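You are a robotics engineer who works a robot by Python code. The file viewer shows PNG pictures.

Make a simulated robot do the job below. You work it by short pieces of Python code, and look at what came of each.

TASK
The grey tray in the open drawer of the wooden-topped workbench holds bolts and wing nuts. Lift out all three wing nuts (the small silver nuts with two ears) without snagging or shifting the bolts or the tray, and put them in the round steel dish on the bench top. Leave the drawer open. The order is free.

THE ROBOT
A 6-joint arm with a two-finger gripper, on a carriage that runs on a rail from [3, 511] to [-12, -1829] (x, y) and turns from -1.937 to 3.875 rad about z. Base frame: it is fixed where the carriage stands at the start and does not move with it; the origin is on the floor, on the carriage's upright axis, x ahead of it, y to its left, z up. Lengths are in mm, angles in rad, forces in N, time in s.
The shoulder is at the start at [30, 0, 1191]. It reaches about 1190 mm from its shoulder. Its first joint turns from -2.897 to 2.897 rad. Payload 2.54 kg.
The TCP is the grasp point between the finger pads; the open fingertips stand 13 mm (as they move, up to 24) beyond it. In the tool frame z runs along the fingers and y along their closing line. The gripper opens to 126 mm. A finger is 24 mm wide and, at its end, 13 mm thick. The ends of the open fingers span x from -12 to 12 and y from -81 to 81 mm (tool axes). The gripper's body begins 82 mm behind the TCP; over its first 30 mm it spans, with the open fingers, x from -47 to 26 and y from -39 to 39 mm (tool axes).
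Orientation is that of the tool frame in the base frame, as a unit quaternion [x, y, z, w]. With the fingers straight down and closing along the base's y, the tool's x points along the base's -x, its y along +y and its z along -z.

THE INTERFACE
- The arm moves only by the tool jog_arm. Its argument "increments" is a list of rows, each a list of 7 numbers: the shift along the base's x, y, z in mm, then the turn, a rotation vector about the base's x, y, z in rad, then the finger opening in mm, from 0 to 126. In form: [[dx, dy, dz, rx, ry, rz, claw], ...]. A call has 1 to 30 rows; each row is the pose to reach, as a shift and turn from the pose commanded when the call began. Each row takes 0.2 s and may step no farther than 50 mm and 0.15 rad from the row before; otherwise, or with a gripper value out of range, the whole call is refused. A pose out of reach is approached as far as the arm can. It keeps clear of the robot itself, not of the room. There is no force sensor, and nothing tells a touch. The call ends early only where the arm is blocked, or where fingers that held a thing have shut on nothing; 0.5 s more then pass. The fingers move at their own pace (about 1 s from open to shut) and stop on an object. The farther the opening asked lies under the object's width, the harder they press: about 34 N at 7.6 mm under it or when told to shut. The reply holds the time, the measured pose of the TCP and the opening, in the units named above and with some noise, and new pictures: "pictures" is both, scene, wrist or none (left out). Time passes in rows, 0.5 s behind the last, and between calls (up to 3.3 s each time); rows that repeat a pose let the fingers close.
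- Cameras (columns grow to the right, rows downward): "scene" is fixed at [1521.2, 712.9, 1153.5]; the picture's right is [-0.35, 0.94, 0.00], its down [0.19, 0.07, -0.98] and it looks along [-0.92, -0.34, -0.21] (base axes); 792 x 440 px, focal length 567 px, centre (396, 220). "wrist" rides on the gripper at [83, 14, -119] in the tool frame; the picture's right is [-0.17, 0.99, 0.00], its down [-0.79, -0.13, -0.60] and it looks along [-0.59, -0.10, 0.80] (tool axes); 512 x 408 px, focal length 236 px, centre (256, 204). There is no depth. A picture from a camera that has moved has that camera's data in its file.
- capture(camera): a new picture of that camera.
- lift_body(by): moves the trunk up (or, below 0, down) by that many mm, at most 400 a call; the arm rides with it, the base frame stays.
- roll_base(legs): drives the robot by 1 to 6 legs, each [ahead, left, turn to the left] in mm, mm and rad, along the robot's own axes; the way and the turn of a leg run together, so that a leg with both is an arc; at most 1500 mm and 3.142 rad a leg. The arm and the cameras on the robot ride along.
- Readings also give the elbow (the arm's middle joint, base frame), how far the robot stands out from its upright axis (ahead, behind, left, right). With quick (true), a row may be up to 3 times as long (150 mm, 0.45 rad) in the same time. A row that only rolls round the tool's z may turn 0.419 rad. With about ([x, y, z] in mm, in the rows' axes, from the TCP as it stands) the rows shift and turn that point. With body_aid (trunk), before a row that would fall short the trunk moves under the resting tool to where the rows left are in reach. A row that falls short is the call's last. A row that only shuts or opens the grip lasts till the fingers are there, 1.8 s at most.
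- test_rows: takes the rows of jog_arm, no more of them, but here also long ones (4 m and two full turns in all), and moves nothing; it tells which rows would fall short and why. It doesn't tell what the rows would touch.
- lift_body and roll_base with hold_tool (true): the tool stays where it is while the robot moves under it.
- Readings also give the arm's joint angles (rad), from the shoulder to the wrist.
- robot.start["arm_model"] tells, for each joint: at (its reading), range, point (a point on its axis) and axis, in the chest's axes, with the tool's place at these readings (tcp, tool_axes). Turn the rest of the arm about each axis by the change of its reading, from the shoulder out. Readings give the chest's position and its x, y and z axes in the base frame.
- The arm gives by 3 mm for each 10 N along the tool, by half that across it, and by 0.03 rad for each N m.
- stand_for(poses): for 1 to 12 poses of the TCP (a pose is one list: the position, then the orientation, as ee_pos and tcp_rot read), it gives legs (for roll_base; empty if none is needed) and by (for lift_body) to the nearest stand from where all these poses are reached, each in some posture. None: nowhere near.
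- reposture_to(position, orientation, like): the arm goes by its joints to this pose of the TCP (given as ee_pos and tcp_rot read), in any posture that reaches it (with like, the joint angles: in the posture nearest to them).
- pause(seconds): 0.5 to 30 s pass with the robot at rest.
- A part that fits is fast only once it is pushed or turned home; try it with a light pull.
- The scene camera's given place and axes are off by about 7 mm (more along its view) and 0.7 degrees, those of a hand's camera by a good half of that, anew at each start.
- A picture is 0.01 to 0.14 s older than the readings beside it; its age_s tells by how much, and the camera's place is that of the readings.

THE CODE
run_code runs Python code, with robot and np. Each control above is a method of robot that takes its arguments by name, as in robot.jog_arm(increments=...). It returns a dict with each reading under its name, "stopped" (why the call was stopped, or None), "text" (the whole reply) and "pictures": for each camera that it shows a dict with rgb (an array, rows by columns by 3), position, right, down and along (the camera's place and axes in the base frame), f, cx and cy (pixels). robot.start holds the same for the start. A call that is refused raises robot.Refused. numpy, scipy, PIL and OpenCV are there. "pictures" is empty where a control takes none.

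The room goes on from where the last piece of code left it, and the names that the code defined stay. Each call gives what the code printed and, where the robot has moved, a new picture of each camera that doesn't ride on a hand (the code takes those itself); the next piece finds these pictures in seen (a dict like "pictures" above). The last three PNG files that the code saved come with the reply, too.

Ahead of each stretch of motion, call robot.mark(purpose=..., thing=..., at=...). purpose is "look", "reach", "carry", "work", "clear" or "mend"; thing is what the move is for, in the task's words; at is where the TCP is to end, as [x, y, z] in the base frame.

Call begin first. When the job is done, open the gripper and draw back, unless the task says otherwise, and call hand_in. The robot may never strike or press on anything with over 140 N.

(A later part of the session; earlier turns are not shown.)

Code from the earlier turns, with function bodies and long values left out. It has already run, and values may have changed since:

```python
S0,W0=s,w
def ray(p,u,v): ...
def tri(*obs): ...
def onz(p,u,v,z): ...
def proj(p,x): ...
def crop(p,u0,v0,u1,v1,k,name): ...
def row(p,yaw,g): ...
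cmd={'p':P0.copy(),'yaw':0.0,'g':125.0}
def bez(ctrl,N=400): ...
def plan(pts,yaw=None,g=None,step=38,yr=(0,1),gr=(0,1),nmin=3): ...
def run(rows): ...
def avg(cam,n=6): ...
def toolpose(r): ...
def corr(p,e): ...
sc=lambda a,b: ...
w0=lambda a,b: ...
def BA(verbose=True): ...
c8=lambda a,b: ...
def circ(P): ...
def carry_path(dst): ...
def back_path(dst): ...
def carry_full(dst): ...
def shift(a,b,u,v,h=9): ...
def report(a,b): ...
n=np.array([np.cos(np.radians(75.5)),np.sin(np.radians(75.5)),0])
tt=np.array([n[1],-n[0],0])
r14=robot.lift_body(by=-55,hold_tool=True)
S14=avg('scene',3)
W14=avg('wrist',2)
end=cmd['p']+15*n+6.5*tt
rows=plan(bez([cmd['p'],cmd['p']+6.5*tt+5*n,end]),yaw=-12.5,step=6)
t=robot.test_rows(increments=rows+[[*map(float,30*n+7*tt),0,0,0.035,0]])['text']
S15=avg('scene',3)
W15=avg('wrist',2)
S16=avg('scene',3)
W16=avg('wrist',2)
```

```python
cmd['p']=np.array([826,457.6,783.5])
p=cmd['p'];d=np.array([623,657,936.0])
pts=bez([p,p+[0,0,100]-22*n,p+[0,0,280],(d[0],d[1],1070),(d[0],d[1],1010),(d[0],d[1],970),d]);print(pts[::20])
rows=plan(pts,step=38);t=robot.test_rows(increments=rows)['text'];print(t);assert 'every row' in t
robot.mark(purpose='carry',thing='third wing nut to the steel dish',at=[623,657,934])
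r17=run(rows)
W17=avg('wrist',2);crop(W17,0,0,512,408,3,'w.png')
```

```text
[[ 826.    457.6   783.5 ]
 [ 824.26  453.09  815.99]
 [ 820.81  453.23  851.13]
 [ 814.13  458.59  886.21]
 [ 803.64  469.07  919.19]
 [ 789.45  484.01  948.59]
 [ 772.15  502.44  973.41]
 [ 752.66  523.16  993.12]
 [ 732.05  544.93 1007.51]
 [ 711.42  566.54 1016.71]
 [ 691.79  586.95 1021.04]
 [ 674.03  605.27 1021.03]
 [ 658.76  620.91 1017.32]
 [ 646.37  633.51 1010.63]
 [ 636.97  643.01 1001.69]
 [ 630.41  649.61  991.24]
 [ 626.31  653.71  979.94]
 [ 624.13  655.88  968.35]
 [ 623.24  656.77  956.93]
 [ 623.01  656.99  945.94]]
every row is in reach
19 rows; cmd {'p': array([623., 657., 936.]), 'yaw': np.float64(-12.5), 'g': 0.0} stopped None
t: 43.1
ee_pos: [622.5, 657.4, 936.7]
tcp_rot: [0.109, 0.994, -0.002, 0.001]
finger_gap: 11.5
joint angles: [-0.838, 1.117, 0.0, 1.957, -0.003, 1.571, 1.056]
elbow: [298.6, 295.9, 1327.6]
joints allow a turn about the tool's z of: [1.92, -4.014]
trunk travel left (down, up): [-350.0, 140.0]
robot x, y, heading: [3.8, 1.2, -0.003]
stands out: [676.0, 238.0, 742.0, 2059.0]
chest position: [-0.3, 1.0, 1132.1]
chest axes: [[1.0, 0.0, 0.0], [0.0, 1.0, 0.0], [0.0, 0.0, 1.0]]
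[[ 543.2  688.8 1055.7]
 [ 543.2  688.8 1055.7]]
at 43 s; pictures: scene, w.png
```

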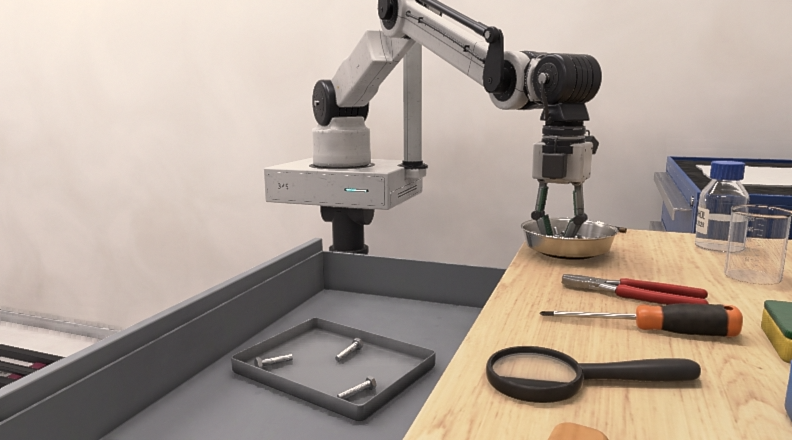

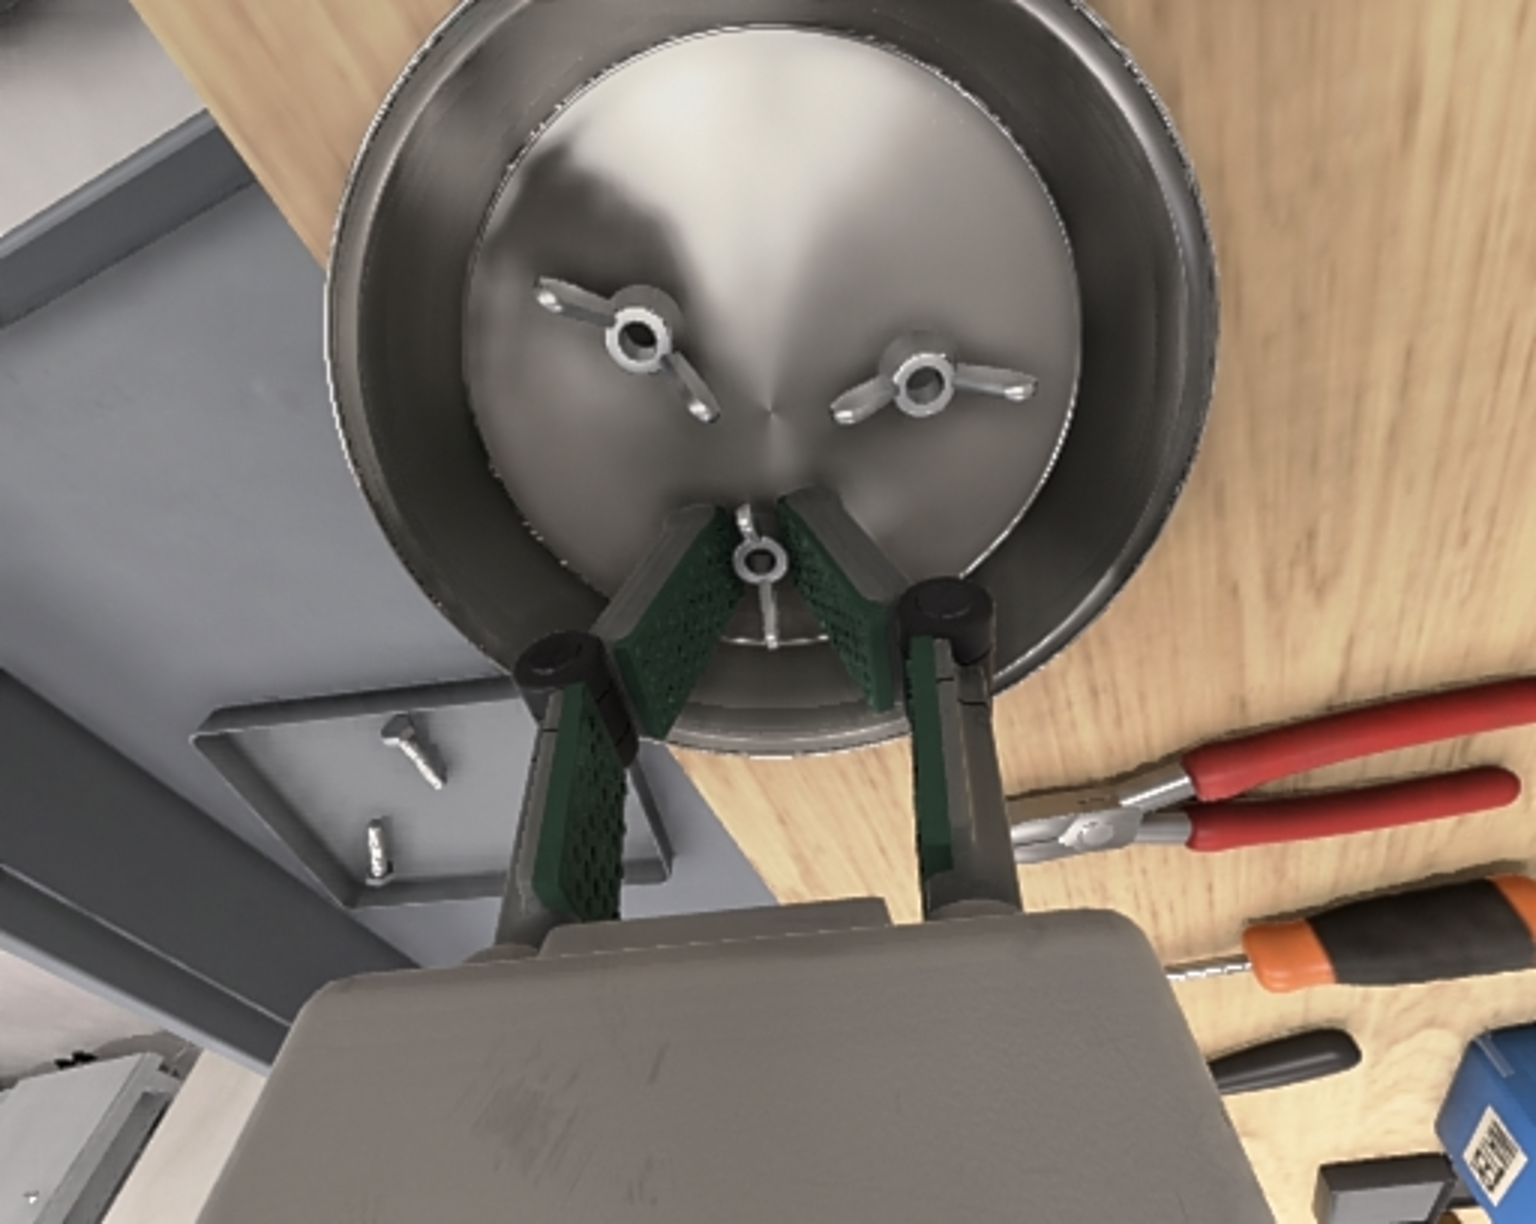

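```python
robot.mark(purpose='clear',thing='third wing nut in the steel dish',at=[600,635,1100])
run([[0,0,-1.0,0,0,0,28.0],[0,0,-1.0,0,0,0,28.0]])
p=cmd['p']
rows=plan(bez([p,p+[0,0,110],(600,635,1100)]),g=70,step=38,gr=(0.4,1));print(robot.test_rows(increments=rows)['text'])
r18=run(rows)
W18=avg('wrist',2);crop(W18,0,0,512,408,3,'w.png')
S18=avg('scene',3);report(S0['rgb'],S18['rgb']);print('dish',shift(S0['rgb'],S18['rgb'],526,232))
crop(S18,200,190,660,440,3,'s.png')
```

```text
2 rows; cmd {'p': array([623., 657., 935.]), 'yaw': np.float64(-12.5), 'g': 28.0} stopped None
t: 43.7
ee_pos: [622.2, 657.1, 937.2]
tcp_rot: [0.109, 0.994, -0.001, 0.001]
finger_gap: 26.7
joint angles: [-0.836, 1.117, 0.0, 1.957, -0.002, 1.571, 1.056]
elbow: [297.6, 298.6, 1327.6]
joints allow a turn about the tool's z of: [1.92, -4.014]
trunk travel left (down, up): [-350.0, 140.0]
robot x, y, heading: [3.8, 1.2, -0.003]
stands out: [676.0, 238.0, 742.0, 2059.0]
chest position: [-0.6, 0.7, 1132.1]
chest axes: [[1.0, 0.0, 0.0002], [0.0, 1.0, 0.0003], [-0.0002, -0.0003, 1.0]]
every row is in reach
7 rows; cmd {'p': array([ 600.,  635., 1100.]), 'yaw': np.float64(-12.5), 'g': 70.0} stopped None
t: 45.7
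ee_pos: [602.3, 635.2, 1100.2]
tcp_rot: [0.109, 0.994, -0.001, 0.001]
finger_gap: 68.7
joint angles: [-0.84, 0.892, 0.0, 1.758, -0.002, 1.571, 1.058]
elbow: [263.0, 259.0, 1411.6]
joints allow a turn about the tool's z of: [1.92, -4.014]
trunk travel left (down, up): [-350.0, 140.0]
robot x, y, heading: [3.8, 1.2, -0.003]
stands out: [654.0, 238.0, 742.0, 2059.0]
chest position: [-0.3, 1.1, 1132.0]
chest axes: [[1.0, 0.0, 0.0], [0.0, 1.0, -0.0001], [0.0, 0.0001, 1.0]]
[[ 522.1  666.3 1219.3]
 [ 522.1  666.3 1219.3]]
corner left [0.5 0. ] 0.97 [-0.25  0.7   0.  ]
corner far [0.62 0.12] 1.0 [0.14 1.3  0.  ]
corner near [0.38 0.12] 0.99 [0.11 0.56 0.  ]
corner right [0.5  0.12] 0.98 [0.16 0.83 0.  ]
b1 head [0.38 0.  ] 0.95 [-0.19  0.54  0.  ]
b1 tip [0.38 0.  ] 0.97 [-0.19  0.55  0.  ]
b2 head [0.38 0.  ] 0.98 [-0.2   0.58  0.  ]
b2 tip [0.38 0.12] 0.99 [0.2  0.74 0.  ]
b3 head [0.12 0.12] 0.99 [0.27 0.3  0.  ]
b3 tip [0. 0.] 0.99 [0. 0. 0.]
drawer [-0.12  0.  ] 0.94 [ 0.08 -0.24  0.  ]
dish (array([0., 0.]), 0.9942842125892639)
at 46 s; pictures: scene, w.png, s.png
```

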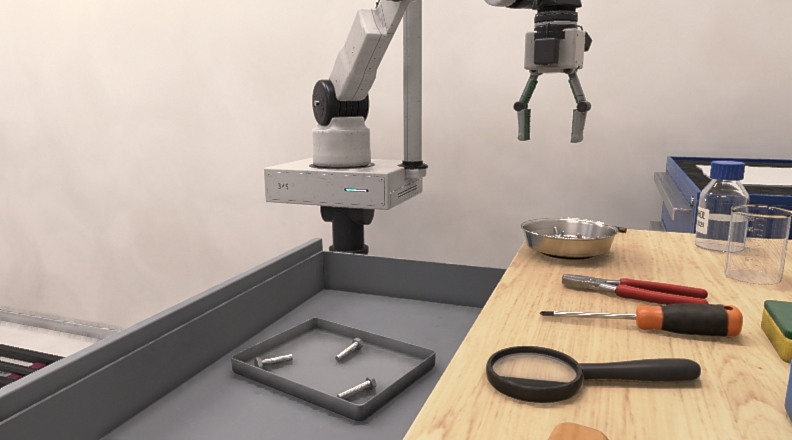

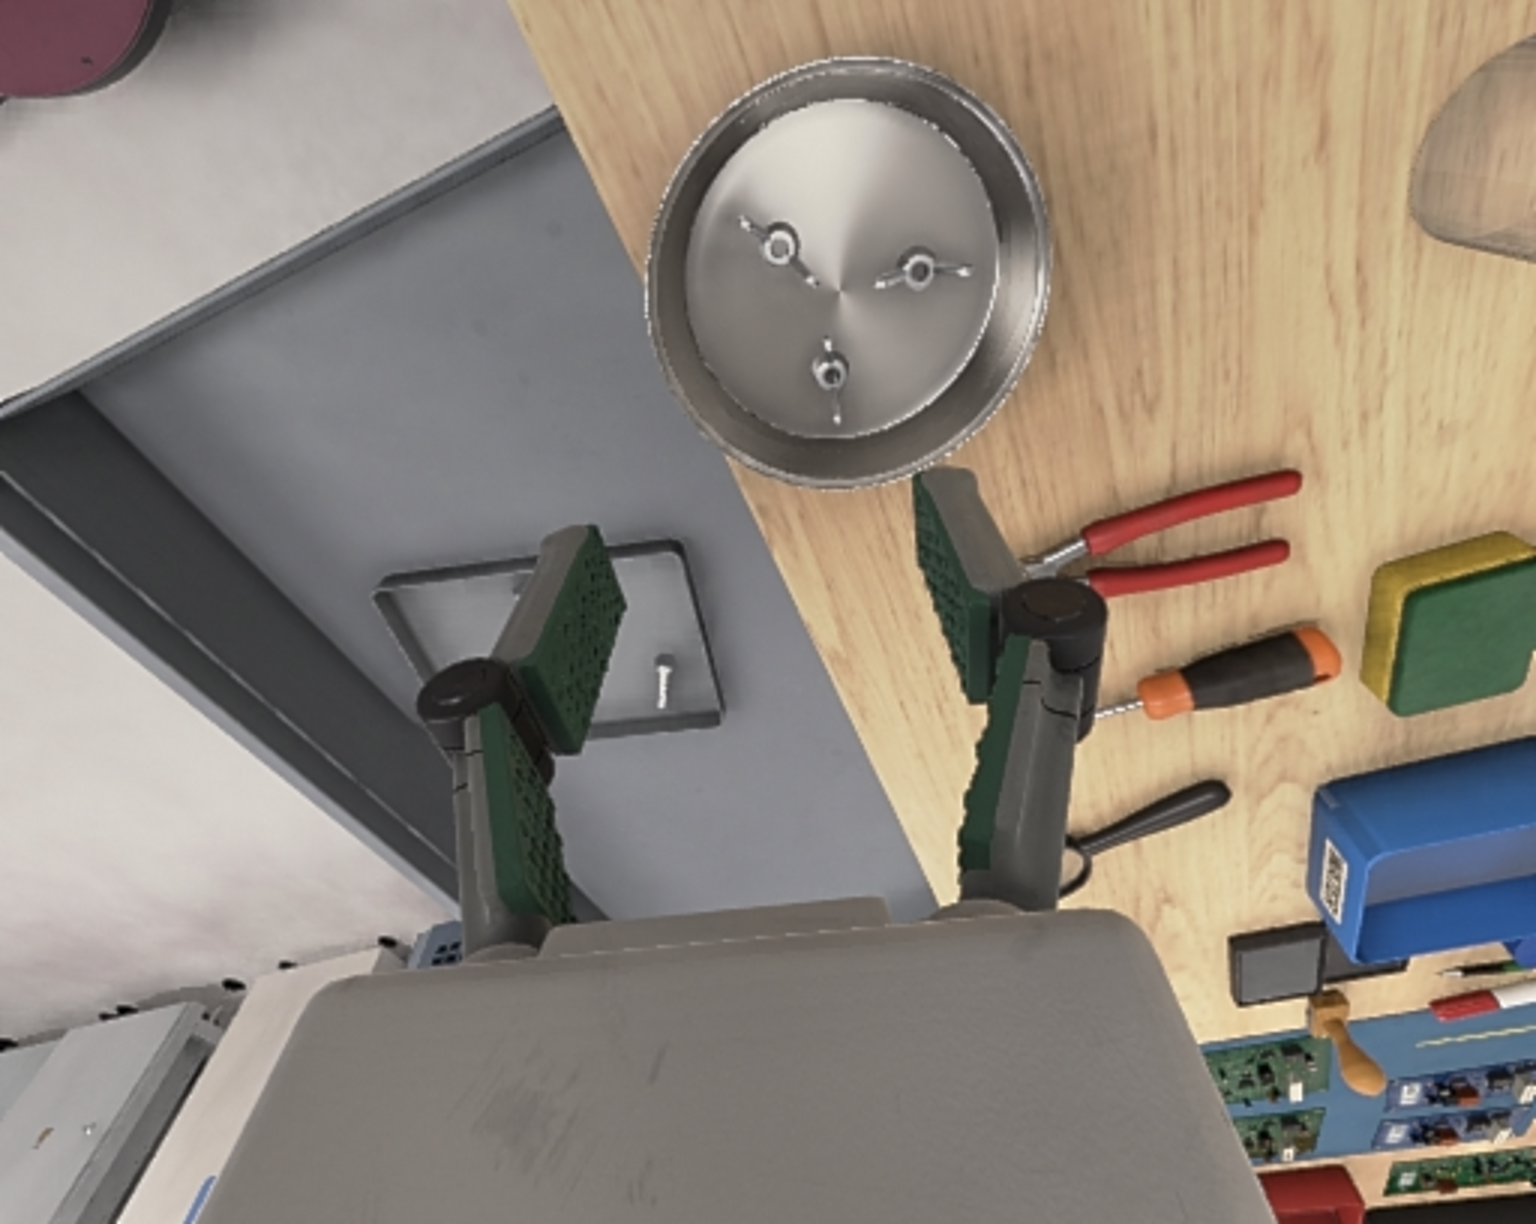

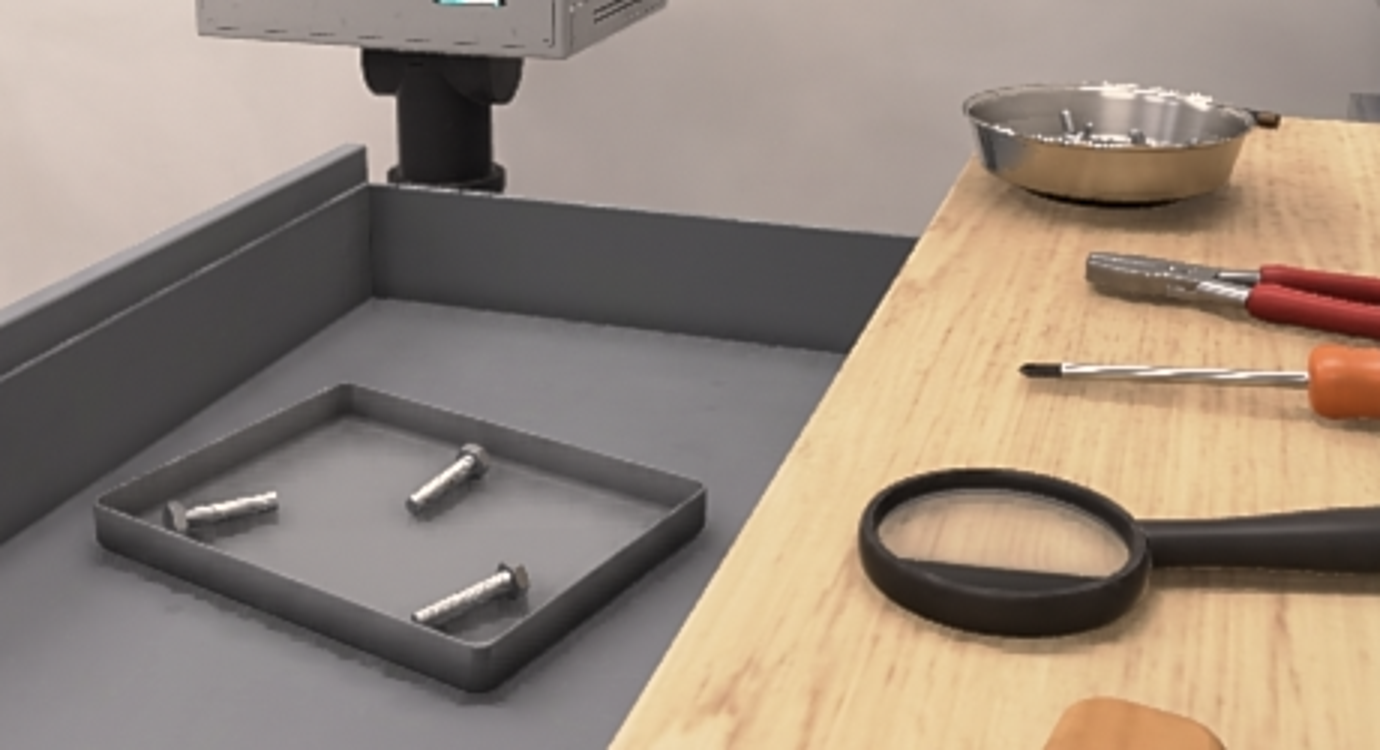

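Request:
hand_in()

```text
Handed in.
```

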